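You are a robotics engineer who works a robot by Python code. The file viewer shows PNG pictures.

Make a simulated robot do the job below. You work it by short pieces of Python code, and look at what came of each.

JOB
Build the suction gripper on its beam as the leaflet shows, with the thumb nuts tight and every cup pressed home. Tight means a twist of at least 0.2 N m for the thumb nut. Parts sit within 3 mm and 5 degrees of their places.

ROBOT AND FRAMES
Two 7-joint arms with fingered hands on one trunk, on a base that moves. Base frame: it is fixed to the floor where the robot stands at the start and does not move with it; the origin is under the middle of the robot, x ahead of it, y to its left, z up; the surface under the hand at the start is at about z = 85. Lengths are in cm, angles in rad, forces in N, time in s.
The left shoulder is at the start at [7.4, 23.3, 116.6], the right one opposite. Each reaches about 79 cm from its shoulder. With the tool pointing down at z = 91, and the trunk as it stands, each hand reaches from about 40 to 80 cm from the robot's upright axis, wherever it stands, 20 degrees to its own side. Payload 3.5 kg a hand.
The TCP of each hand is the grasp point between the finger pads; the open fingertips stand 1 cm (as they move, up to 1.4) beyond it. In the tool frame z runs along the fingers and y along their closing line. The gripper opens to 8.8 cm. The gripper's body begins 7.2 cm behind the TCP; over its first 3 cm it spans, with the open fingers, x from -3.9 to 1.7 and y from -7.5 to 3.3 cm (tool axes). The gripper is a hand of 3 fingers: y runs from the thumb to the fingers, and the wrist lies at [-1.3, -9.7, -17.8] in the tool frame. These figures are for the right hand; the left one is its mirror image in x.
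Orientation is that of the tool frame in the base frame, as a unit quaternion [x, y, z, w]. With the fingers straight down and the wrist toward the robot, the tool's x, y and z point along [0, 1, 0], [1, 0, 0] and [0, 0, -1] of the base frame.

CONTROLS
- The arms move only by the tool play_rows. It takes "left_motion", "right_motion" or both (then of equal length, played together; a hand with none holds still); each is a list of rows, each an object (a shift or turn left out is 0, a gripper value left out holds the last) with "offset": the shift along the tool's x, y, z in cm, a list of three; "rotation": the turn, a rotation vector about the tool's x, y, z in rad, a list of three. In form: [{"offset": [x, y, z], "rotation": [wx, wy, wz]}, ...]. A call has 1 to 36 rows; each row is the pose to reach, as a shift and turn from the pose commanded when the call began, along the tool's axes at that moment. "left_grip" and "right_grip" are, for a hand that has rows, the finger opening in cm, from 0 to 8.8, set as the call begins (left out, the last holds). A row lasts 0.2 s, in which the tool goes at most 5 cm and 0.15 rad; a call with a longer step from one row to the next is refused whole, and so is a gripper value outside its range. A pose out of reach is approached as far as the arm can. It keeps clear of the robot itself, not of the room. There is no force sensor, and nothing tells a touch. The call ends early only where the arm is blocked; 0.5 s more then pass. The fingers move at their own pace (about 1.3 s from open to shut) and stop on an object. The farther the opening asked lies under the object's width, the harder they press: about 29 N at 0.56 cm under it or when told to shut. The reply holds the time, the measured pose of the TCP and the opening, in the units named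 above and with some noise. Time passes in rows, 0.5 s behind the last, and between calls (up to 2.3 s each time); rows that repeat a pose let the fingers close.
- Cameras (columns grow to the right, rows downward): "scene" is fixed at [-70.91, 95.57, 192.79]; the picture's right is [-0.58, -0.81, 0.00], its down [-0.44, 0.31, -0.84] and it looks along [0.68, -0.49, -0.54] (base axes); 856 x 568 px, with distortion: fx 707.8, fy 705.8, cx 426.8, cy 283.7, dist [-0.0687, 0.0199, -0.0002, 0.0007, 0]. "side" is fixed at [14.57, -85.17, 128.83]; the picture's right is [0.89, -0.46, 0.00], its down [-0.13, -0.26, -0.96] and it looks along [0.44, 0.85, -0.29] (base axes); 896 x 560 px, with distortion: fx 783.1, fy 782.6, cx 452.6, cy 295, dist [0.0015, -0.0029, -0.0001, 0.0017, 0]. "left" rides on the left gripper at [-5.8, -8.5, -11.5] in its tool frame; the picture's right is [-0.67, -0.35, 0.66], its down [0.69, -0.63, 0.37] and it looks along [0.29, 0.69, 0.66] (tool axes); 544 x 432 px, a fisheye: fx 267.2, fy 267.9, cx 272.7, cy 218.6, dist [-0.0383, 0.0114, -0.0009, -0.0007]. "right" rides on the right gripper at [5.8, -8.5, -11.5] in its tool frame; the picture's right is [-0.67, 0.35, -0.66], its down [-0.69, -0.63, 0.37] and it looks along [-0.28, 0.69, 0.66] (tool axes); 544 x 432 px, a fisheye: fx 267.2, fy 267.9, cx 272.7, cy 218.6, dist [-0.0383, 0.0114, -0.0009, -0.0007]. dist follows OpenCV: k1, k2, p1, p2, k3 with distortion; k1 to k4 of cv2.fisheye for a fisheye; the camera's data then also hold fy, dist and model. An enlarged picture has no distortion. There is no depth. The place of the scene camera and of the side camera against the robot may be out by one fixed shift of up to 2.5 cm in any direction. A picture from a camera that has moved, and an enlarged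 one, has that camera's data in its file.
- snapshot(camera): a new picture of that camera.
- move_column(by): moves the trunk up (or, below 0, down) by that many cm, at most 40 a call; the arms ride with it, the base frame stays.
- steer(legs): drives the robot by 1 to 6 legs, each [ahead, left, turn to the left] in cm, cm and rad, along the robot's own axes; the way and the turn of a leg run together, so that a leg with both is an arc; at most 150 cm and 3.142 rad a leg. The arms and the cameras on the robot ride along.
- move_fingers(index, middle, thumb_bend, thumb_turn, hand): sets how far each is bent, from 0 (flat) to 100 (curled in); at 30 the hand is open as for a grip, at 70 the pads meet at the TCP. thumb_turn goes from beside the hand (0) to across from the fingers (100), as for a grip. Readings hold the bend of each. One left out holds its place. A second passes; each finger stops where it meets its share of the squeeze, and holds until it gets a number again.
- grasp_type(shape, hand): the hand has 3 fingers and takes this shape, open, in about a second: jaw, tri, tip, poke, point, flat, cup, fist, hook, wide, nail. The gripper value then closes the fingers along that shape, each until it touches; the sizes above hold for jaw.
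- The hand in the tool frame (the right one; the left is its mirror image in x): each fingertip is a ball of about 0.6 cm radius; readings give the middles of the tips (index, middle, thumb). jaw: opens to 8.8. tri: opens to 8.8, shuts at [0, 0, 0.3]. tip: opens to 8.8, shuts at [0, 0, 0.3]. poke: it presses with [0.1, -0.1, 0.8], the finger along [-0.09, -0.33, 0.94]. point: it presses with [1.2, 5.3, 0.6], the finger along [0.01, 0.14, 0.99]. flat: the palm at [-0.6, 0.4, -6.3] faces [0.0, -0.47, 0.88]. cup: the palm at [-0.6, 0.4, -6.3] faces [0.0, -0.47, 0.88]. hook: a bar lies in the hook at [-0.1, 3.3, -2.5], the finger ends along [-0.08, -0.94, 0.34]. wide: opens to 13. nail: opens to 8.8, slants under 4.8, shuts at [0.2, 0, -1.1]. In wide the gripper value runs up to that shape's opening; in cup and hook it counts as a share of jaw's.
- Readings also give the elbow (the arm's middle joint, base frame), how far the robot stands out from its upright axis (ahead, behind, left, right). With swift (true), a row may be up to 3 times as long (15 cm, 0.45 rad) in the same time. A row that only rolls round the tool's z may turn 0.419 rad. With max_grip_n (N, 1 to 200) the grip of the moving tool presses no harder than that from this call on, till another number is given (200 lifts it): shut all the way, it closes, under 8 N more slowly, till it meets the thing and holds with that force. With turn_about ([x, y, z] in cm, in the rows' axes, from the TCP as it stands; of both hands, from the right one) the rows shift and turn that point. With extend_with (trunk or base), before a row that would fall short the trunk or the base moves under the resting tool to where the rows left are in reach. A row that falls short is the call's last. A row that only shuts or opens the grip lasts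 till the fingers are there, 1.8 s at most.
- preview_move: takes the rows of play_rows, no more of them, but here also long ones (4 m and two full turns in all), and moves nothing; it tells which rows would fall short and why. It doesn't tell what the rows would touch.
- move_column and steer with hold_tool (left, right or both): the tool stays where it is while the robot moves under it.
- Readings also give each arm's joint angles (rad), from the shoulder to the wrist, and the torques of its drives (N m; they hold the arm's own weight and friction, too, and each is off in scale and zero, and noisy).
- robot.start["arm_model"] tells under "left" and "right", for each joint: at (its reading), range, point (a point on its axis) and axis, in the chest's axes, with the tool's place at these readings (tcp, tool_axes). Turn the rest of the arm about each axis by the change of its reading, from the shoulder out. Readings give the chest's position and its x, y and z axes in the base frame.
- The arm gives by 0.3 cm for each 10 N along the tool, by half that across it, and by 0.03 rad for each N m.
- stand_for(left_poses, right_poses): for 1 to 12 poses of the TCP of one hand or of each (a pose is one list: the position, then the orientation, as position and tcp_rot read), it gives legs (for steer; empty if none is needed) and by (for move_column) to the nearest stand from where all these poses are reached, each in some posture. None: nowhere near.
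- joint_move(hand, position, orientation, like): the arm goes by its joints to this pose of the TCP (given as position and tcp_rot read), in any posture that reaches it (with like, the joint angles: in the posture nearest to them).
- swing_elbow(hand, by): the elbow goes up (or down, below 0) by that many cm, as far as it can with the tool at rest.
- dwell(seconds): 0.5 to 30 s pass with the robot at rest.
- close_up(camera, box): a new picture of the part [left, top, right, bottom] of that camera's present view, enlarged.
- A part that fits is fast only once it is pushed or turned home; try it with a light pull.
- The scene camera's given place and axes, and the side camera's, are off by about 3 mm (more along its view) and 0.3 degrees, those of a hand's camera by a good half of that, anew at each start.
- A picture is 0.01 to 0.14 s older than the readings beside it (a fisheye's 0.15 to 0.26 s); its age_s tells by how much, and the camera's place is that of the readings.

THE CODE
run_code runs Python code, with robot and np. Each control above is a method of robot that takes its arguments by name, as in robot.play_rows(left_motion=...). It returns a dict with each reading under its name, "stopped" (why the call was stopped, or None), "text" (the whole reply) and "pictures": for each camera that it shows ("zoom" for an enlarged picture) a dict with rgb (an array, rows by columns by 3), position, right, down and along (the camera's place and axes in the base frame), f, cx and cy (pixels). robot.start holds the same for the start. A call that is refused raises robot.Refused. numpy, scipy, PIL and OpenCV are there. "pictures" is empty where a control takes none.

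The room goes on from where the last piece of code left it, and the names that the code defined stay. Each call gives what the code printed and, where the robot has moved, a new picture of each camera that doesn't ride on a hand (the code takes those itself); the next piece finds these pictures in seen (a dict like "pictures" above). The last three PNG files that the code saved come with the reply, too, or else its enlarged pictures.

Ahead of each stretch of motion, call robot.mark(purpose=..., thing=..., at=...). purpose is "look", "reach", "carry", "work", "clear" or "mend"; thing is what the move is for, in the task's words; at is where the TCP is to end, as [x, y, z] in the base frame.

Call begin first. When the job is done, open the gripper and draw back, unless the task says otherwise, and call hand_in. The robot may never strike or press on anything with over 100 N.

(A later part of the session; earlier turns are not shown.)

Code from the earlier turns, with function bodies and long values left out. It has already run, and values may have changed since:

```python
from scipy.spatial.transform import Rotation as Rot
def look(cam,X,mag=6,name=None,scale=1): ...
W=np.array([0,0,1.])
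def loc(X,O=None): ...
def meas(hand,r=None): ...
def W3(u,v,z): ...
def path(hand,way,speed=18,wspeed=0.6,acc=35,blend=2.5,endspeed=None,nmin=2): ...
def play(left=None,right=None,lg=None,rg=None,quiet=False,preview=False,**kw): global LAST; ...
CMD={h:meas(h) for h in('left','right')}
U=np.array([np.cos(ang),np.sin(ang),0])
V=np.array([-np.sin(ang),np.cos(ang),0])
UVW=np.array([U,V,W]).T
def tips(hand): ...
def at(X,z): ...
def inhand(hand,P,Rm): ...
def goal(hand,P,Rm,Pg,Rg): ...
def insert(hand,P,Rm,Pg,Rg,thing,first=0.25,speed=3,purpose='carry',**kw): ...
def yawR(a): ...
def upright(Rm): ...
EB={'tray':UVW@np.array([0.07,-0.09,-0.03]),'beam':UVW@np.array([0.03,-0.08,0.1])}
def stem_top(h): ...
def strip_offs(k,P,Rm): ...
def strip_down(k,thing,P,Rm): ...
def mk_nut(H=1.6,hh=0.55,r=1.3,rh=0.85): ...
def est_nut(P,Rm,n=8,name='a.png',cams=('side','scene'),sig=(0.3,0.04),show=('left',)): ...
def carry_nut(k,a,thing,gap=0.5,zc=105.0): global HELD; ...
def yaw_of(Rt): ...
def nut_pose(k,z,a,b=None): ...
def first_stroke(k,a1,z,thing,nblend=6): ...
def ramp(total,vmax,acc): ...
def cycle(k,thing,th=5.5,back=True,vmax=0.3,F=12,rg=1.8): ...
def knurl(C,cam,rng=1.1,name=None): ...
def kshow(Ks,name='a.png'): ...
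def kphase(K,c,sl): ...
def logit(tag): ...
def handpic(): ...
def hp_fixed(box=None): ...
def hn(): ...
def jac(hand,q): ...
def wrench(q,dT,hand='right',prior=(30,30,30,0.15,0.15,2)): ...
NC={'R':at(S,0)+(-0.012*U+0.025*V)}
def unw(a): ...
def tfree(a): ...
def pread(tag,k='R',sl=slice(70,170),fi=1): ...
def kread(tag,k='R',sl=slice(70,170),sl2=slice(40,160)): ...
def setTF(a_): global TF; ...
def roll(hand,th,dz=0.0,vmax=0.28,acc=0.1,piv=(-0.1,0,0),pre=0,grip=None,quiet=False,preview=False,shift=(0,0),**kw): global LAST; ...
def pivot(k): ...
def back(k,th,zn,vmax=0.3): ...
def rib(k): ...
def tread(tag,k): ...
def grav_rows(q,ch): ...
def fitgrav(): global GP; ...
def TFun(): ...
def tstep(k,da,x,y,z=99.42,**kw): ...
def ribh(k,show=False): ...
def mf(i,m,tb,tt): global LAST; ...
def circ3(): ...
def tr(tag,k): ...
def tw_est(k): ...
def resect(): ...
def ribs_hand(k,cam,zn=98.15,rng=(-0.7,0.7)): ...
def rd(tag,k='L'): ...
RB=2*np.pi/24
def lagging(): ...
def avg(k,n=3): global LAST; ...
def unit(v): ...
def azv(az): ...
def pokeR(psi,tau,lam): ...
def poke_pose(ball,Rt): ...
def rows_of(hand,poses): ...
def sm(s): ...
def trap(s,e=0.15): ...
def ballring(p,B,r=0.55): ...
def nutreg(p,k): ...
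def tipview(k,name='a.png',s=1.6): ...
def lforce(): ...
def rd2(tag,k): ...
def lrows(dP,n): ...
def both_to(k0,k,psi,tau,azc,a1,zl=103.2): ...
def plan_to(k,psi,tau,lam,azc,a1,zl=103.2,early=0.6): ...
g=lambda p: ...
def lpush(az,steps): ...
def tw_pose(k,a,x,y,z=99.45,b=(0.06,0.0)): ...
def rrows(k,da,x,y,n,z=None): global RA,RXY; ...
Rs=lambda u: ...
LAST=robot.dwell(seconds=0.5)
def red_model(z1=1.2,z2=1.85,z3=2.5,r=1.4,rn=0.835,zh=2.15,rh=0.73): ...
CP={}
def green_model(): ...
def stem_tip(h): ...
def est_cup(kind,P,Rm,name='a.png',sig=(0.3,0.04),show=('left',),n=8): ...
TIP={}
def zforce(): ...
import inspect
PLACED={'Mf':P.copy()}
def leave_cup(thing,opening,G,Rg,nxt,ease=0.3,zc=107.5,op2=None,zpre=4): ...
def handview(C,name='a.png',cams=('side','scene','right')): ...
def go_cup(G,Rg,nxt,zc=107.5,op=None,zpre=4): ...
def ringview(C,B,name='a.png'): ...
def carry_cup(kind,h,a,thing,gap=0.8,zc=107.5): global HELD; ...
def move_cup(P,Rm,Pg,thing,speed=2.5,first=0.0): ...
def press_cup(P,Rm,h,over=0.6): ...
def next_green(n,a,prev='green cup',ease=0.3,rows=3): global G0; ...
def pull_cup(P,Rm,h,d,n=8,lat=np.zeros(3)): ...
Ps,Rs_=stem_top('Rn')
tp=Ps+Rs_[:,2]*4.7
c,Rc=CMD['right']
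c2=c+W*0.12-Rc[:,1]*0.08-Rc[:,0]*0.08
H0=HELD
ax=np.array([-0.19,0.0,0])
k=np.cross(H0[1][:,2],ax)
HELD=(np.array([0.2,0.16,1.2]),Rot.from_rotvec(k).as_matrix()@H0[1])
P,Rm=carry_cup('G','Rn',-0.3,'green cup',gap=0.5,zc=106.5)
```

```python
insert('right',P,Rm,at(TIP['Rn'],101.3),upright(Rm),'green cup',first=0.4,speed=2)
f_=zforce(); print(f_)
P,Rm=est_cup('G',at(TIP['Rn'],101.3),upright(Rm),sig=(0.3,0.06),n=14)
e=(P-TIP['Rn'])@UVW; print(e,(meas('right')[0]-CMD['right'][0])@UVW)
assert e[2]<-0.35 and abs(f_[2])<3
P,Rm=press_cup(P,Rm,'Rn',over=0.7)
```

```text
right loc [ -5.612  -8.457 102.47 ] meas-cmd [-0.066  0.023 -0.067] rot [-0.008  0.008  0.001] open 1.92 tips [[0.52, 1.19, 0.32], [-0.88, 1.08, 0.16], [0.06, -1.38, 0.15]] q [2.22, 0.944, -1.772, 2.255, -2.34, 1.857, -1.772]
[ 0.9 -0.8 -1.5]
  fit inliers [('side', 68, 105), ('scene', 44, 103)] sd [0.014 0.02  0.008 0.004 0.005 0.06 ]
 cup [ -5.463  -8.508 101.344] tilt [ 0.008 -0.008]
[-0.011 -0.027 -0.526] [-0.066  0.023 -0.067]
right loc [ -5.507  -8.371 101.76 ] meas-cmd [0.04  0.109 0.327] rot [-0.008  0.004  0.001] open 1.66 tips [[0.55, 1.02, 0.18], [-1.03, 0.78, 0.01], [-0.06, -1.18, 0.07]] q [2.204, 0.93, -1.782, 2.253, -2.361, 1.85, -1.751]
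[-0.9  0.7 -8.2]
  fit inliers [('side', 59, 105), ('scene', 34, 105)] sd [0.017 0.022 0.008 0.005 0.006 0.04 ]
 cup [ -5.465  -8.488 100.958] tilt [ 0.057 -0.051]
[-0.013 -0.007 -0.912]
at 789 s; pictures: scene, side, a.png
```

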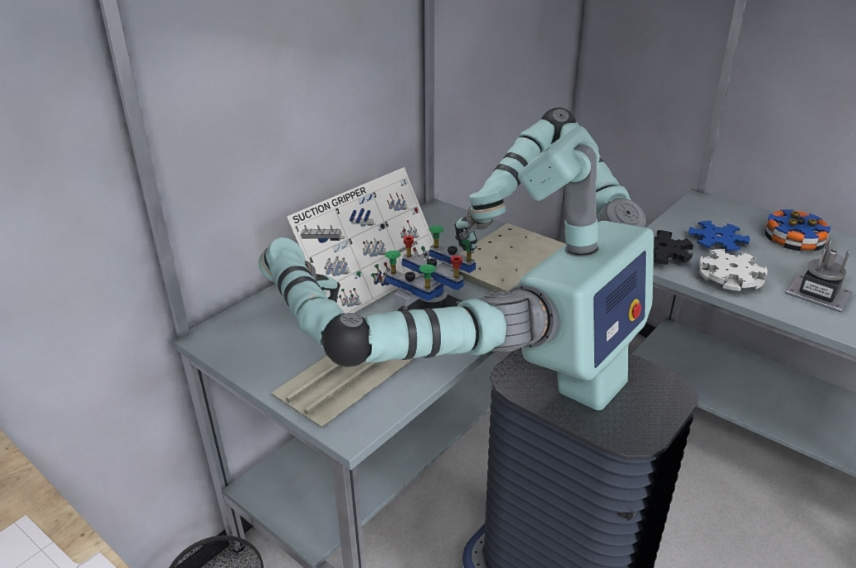

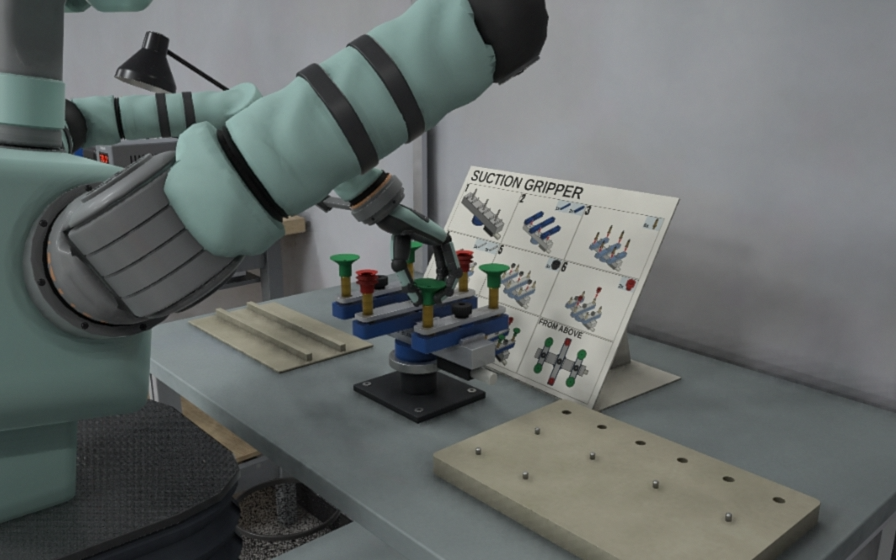

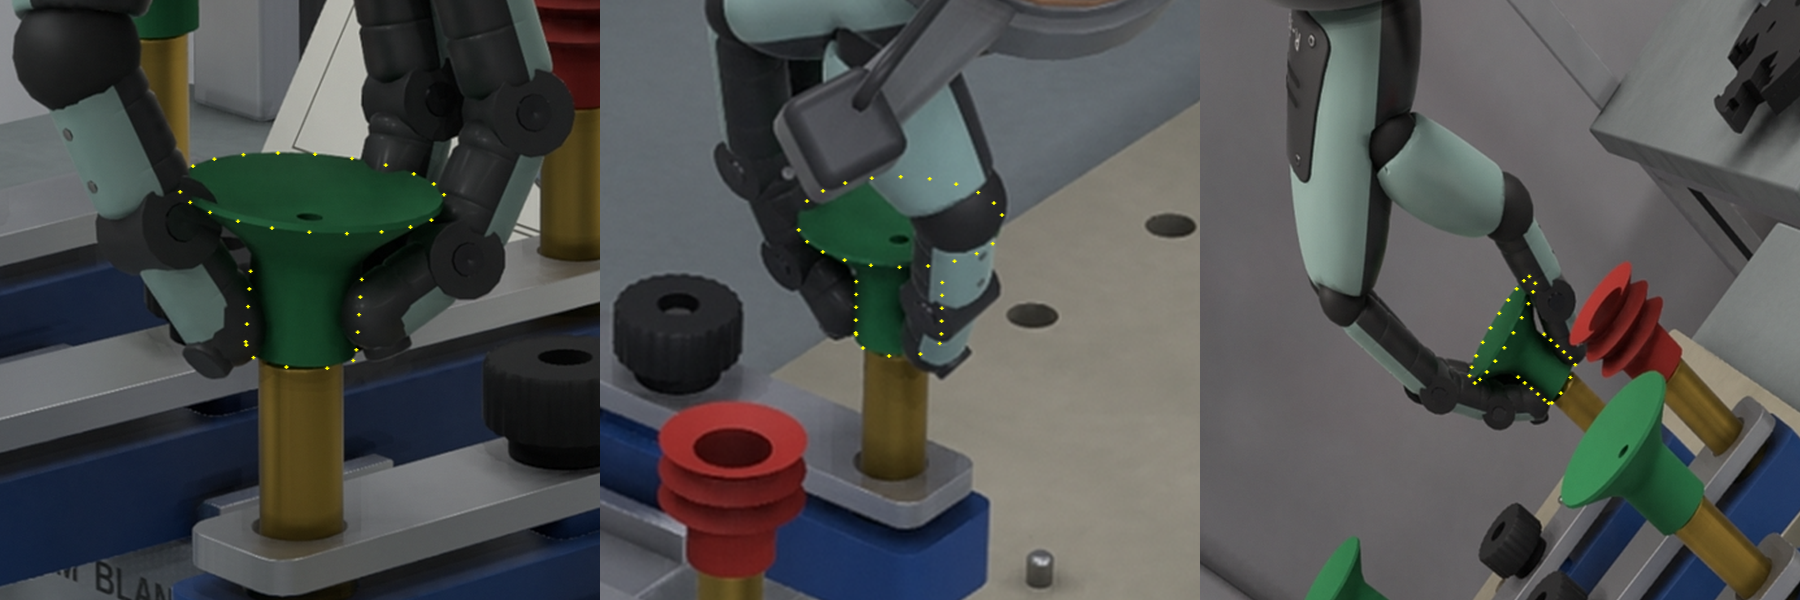

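```python
Pc,Rc=goal('right',P,Rm,P-0.08*W,upright(Rm))
pp=path('right',[(Pc,Rc)],speed=2,wspeed=0.2,acc=4); r=play(right=pp,preview=True); assert 'every row' in r['text']
robot.mark(purpose='work',thing='green cup',at=Pc.tolist()); play(right=pp)
print(zforce())
P,Rm=est_cup('G',at(P,100.95),upright(Rm),sig=(0.3,0.06),n=12); print((P-TIP['Rn'])@UVW)
```

```text
5 rows: every row is in reach
right fingertips at the last pose, as now bent (base frame): [[54.3, -3.7, 101.0], [54.1, -5.2, 101.5], [52.0, -4.3, 101.1]]
right loc [ -5.531  -8.385 101.57 ] meas-cmd [0.042 0.071 0.224] rot [-0.004  0.004 -0.001] open 1.63 tips [[0.55, 1.02, 0.18], [-1.03, 0.78, 0.01], [-0.06, -1.18, 0.07]] q [2.234, 0.883, -1.819, 2.269, -2.416, 1.894, -1.714]
[ 0.7  0.7 -9.6]
  fit inliers [('side', 64, 105), ('scene', 28, 103)] sd [0.018 0.024 0.009 0.004 0.005 0.06 ]
 cup [ -5.466  -8.506 100.949] tilt [ 0.01  -0.007]
[-0.015 -0.025 -0.921]
at 790 s; pictures: scene, side, a.png
```

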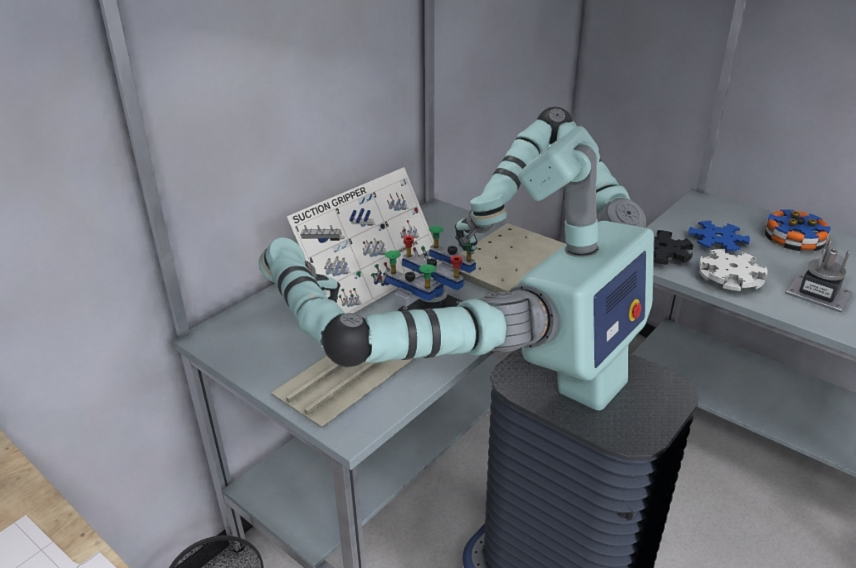

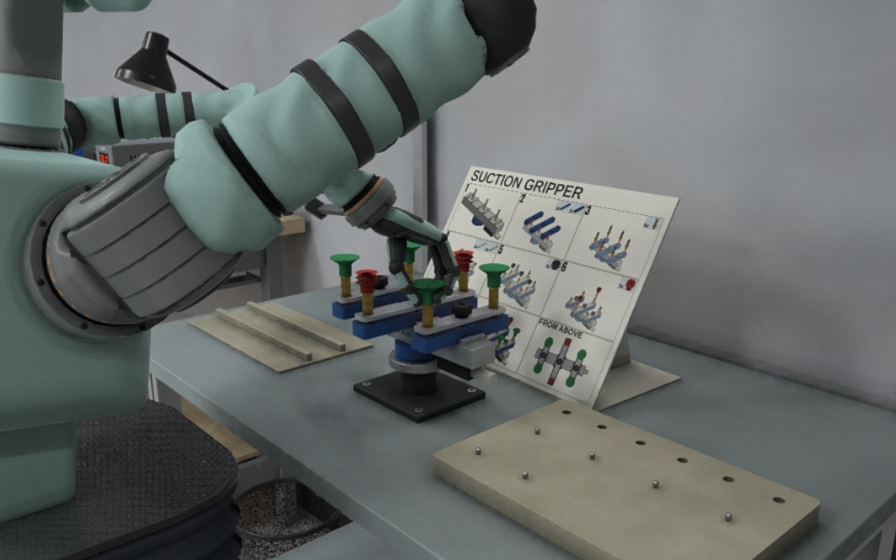

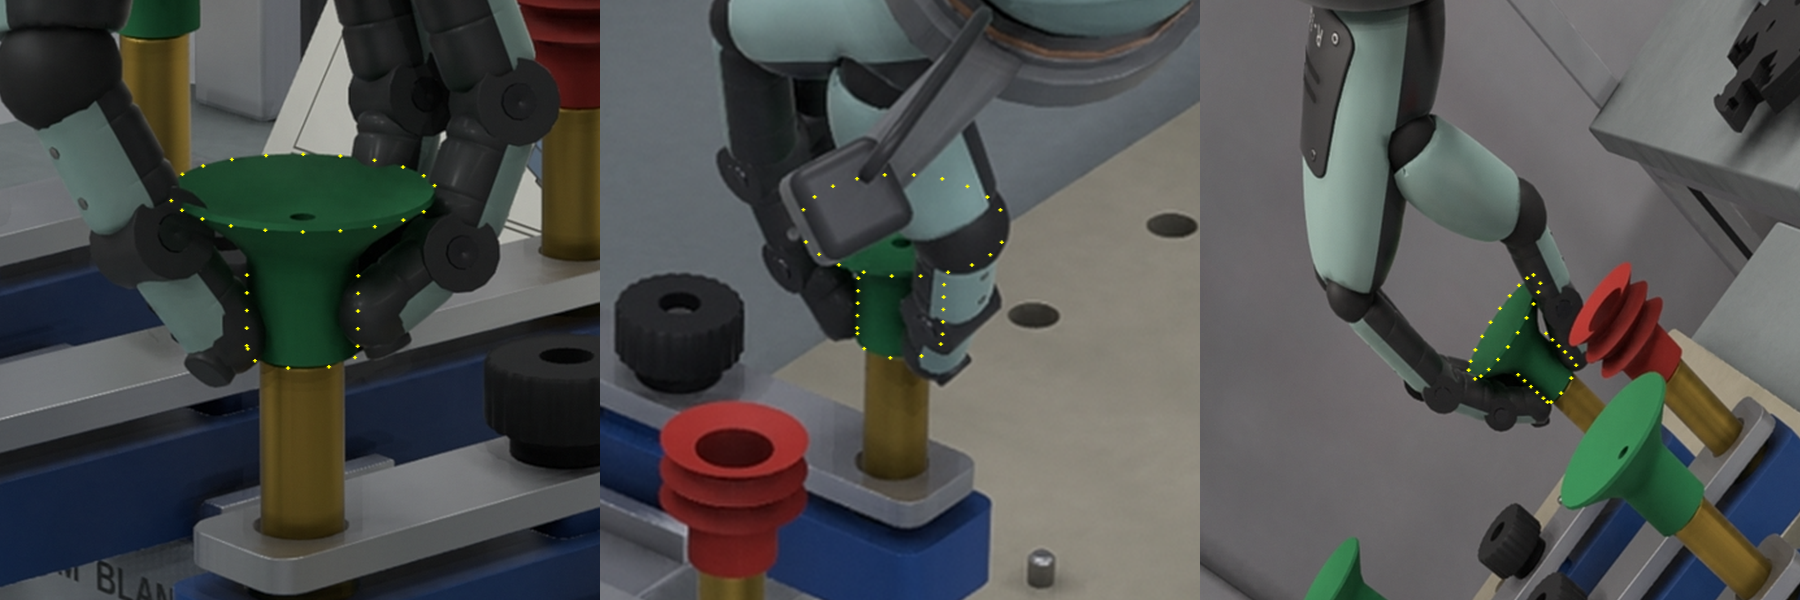

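```python
P,Rm=pull_cup(P,Rm,'Rn',0.68)
```

```text
right loc [ -5.525  -8.48  101.87 ] meas-cmd [ 0.048 -0.024 -0.156] rot [-0.007  0.006  0.01 ] open 1.7 tips [[0.48, 1.04, 0.15], [-0.93, 1.02, 0.2], [0.08, -1.29, 0.21]] q [2.244, 0.887, -1.819, 2.279, -2.414, 1.895, -1.719]
[-3.1  1.3  4.6] hand rose 0.30000000000001137
  fit inliers [('side', 70, 105), ('scene', 28, 103)] sd [0.015 0.023 0.009 0.004 0.005 0.04 ]
 cup [ -5.475  -8.501 100.944] tilt [-0.006 -0.006]
[-0.023 -0.02  -0.926] [-0.009  0.005 -0.005]
at 791 s; pictures: scene, side, a.png
```

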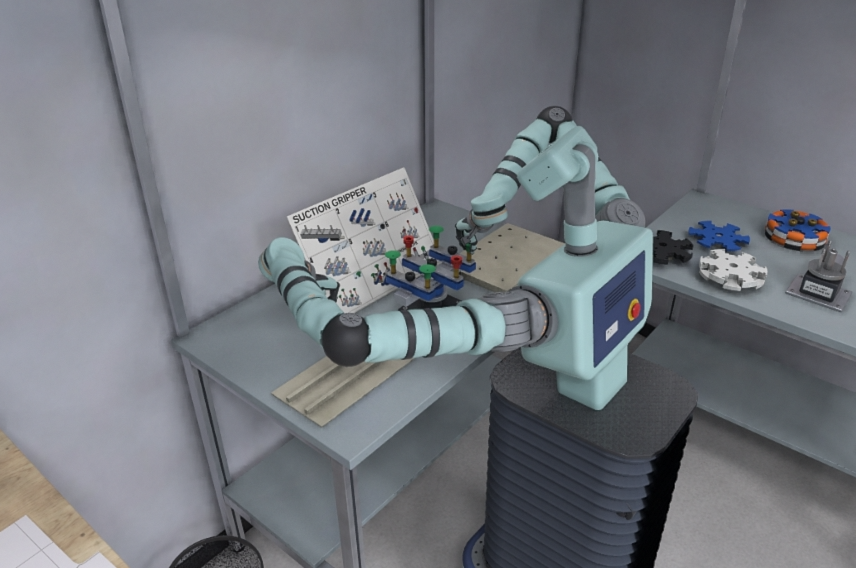

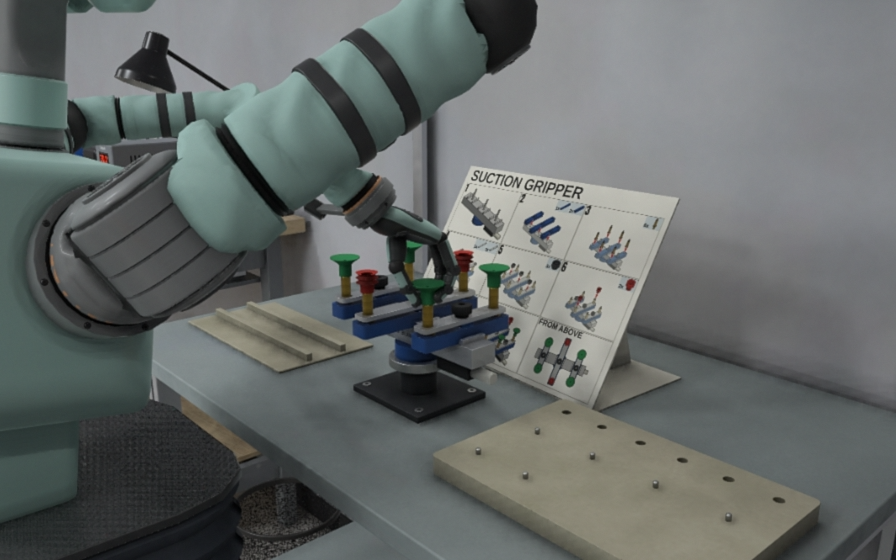

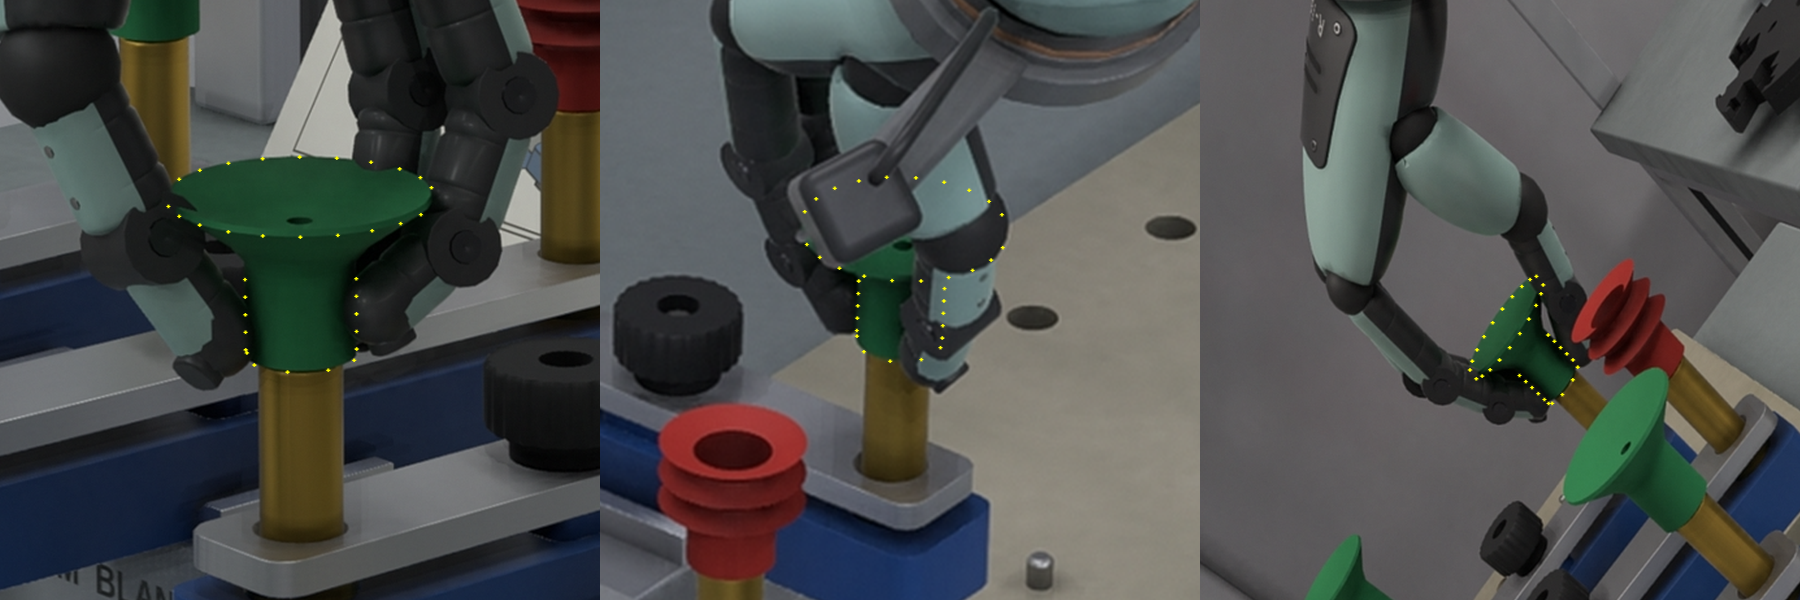

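```python
c,Rc=CMD['right']; Ph=P.copy(); d=0.13*U-0.05*V
robot.mark(purpose='work',thing='green cup',at=(c+d).tolist())
play(right=[(c+d*0.5,Rc),(c+d,Rc)])
print(zforce())
P,Rm=est_cup('G',P,Rm,n=10); print((P-TIP['Rn'])@UVW,(P-Ph)@UVW)
```

```text
right loc [ -5.512  -8.432 101.9  ] meas-cmd [-0.069  0.074 -0.126] rot [-0.007  0.006  0.01 ] open 1.6 tips [[0.59, 1.1, 0.2], [-0.93, 1.02, 0.2], [0.15, -1.39, 0.17]] q [2.244, 0.89, -1.82, 2.278, -2.414, 1.892, -1.721]
[ 0.9 -2.2  3.4]
  fit inliers [('side', 67, 105), ('scene', 28, 103)] sd [0.016 0.023 0.01  0.004 0.005 0.04 ]
 cup [ -5.47   -8.545 100.953] tilt [-0.004 -0.014]
[-0.019 -0.065 -0.917] [ 0.004 -0.044  0.008]
at 791 s; pictures: scene, side, a.png
```

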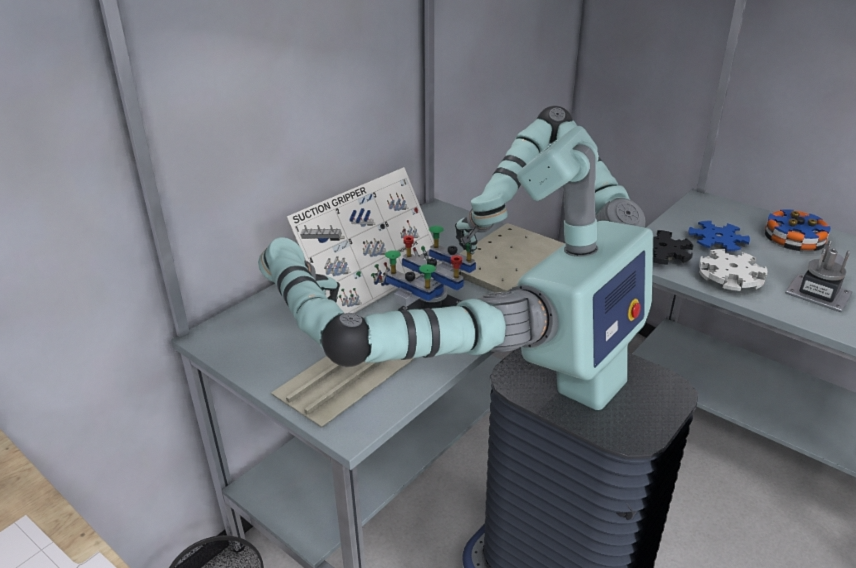

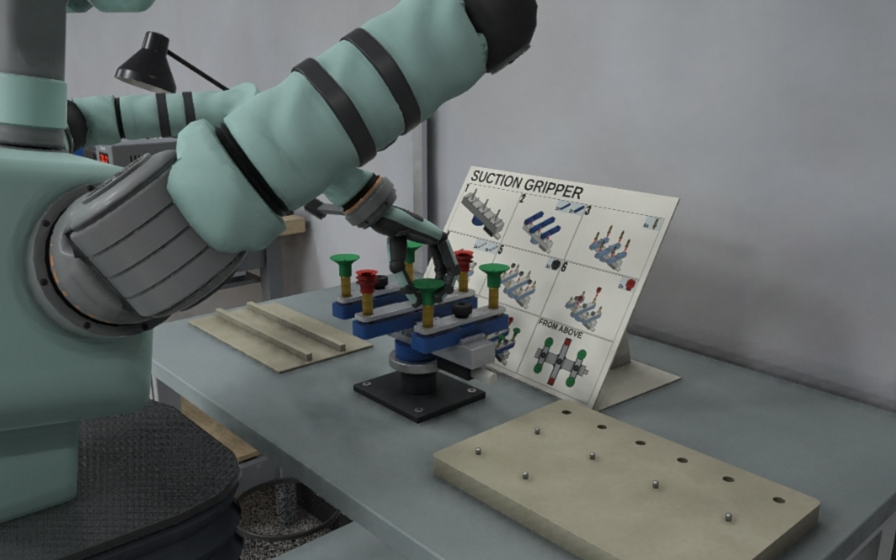

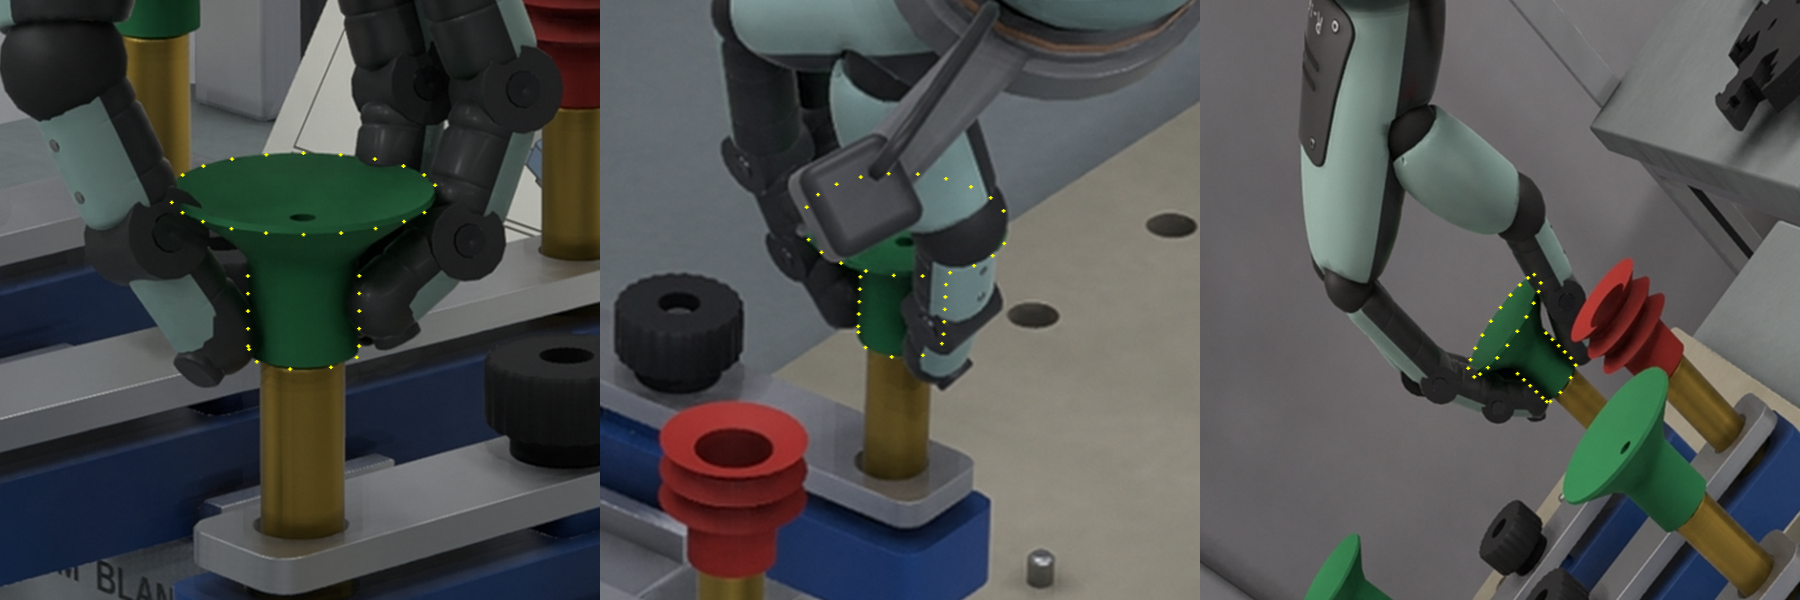

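```python
PLACED['Rn']=P.copy()
c,Rc=CMD['right']; E=W3(-4,-25,113)
def pth():
    c,Rc=CMD['right']; return path('right',[(at(c,109),Rc,3.0),(E,yawR(-0.4))],speed=16,acc=20,endspeed=15)
r=play(right=pth(),preview=True); assert 'every row' in r['text']
robot.mark(purpose='clear',thing='green cup',at=E.tolist())
play(right=[(c-W*0.15,Rc)]*4,rg=5.5,quiet=True); print('open',LAST['right_opening'],LAST['right_fingertips'])
assert LAST['right_opening']>4.3
play(right=pth(),rg=8.0,max_grip_n=200)
```

```text
12 rows: every row is in reach
right fingertips at the last pose, as now bent (base frame): [[60.3, -19.3, 112.8], [60.0, -20.7, 112.8], [57.7, -19.4, 112.8]]
open 4.65 [[0.48, 3.17, 0.31], [-0.98, 2.98, 0.34], [-0.02, -3.16, 0.31]]
right loc [ -3.902 -24.952 112.98 ] meas-cmd [ 0.098  0.048 -0.02 ] rot [-0.006  0.004  0.001] open 8.05 tips [[0.54, 4.5, 0.41], [-0.96, 4.59, 0.31], [0.0, -4.78, 0.2]] q [2.375, 1.651, -1.798, 2.236, -2.204, 1.745, -2.265]
at 796 s; pictures: scene, side
```

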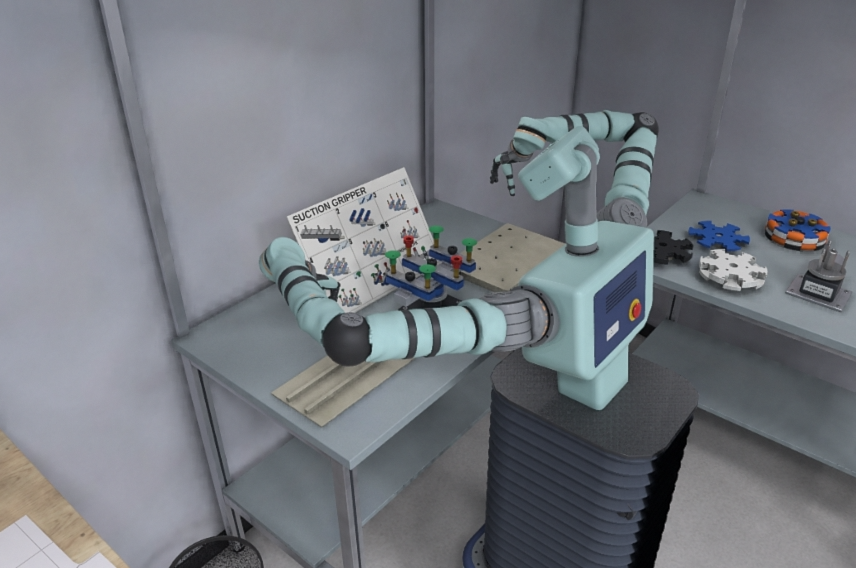

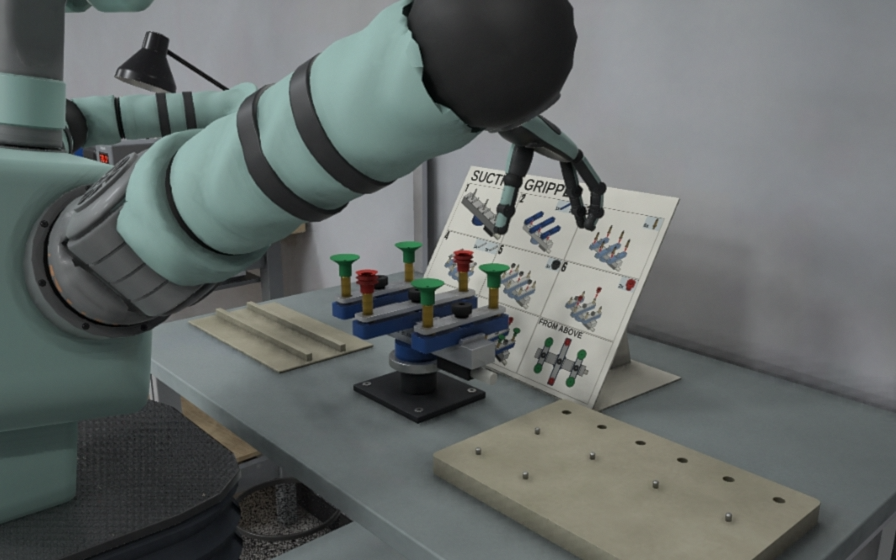

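```python
for h in PLACED:
    print(h,end=''); p_,r_=est_cup('R' if h[0]=='M' else 'G',PLACED[h],UVW,show=(),name=None); PLACED[h]=p_
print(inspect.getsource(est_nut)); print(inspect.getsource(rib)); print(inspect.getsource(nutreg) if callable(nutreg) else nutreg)
print(NC if 'NC' in globals() else '', RB if 'RB' in globals() else '')
look('side',W3(0,0,97),4,'a.png',1.6); look('scene',W3(0,0,97),6,'b.png',1.6); look('left',W3(0,0,99),2,'c.png',2)
```

```text
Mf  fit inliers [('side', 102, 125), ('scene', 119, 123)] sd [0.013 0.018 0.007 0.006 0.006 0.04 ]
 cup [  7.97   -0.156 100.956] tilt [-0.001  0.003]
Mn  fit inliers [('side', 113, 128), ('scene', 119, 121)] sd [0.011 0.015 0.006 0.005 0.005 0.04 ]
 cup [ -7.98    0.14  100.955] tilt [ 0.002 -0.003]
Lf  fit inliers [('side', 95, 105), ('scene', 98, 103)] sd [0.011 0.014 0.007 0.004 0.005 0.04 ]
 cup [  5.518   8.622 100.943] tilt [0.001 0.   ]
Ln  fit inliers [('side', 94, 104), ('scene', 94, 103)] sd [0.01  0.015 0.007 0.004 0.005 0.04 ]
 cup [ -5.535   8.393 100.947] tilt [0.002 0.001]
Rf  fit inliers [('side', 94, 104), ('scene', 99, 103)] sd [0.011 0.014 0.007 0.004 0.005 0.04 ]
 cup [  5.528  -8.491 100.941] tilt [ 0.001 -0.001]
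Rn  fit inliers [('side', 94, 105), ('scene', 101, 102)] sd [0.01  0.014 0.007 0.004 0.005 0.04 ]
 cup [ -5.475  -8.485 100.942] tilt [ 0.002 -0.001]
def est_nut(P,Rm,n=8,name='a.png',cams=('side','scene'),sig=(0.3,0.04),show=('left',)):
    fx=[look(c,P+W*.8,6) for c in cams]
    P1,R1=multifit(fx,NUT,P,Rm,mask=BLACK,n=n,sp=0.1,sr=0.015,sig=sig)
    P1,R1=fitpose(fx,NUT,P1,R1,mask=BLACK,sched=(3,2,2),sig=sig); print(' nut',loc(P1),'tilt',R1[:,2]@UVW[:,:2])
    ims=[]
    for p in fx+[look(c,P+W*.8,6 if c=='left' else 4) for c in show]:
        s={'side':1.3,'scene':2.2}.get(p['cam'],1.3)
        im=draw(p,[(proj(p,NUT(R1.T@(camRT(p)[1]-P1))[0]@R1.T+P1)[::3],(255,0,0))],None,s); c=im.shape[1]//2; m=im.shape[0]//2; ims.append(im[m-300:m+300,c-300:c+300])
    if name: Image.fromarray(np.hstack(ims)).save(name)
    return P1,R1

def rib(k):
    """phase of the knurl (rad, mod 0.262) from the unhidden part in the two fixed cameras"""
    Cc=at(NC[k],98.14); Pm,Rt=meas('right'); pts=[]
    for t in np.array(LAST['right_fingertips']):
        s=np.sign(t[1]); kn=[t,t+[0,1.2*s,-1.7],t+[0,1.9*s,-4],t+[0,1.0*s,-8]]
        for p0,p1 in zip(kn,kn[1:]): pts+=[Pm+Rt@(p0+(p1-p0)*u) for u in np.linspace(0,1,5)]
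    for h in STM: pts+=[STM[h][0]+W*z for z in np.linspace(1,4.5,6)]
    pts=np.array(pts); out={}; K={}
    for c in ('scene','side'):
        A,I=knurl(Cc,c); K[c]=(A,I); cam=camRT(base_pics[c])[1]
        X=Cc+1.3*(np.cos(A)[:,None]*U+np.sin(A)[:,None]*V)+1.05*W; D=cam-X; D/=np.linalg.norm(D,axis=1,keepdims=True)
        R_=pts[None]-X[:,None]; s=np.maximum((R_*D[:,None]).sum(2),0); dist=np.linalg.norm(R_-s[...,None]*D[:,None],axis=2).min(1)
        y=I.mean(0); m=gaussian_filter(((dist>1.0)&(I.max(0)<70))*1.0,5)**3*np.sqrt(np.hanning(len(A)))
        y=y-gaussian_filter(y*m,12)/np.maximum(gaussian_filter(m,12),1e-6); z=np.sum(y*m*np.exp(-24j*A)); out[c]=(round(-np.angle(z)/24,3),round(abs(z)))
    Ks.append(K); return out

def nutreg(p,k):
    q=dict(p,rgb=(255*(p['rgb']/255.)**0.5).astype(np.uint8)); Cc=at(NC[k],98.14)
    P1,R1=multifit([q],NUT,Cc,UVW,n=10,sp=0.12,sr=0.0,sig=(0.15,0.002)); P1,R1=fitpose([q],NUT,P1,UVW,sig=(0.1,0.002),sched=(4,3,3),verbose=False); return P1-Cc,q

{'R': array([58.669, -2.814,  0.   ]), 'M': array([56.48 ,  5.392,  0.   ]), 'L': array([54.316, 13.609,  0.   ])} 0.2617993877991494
at 796 s; pictures: a.png, b.png, c.png
```

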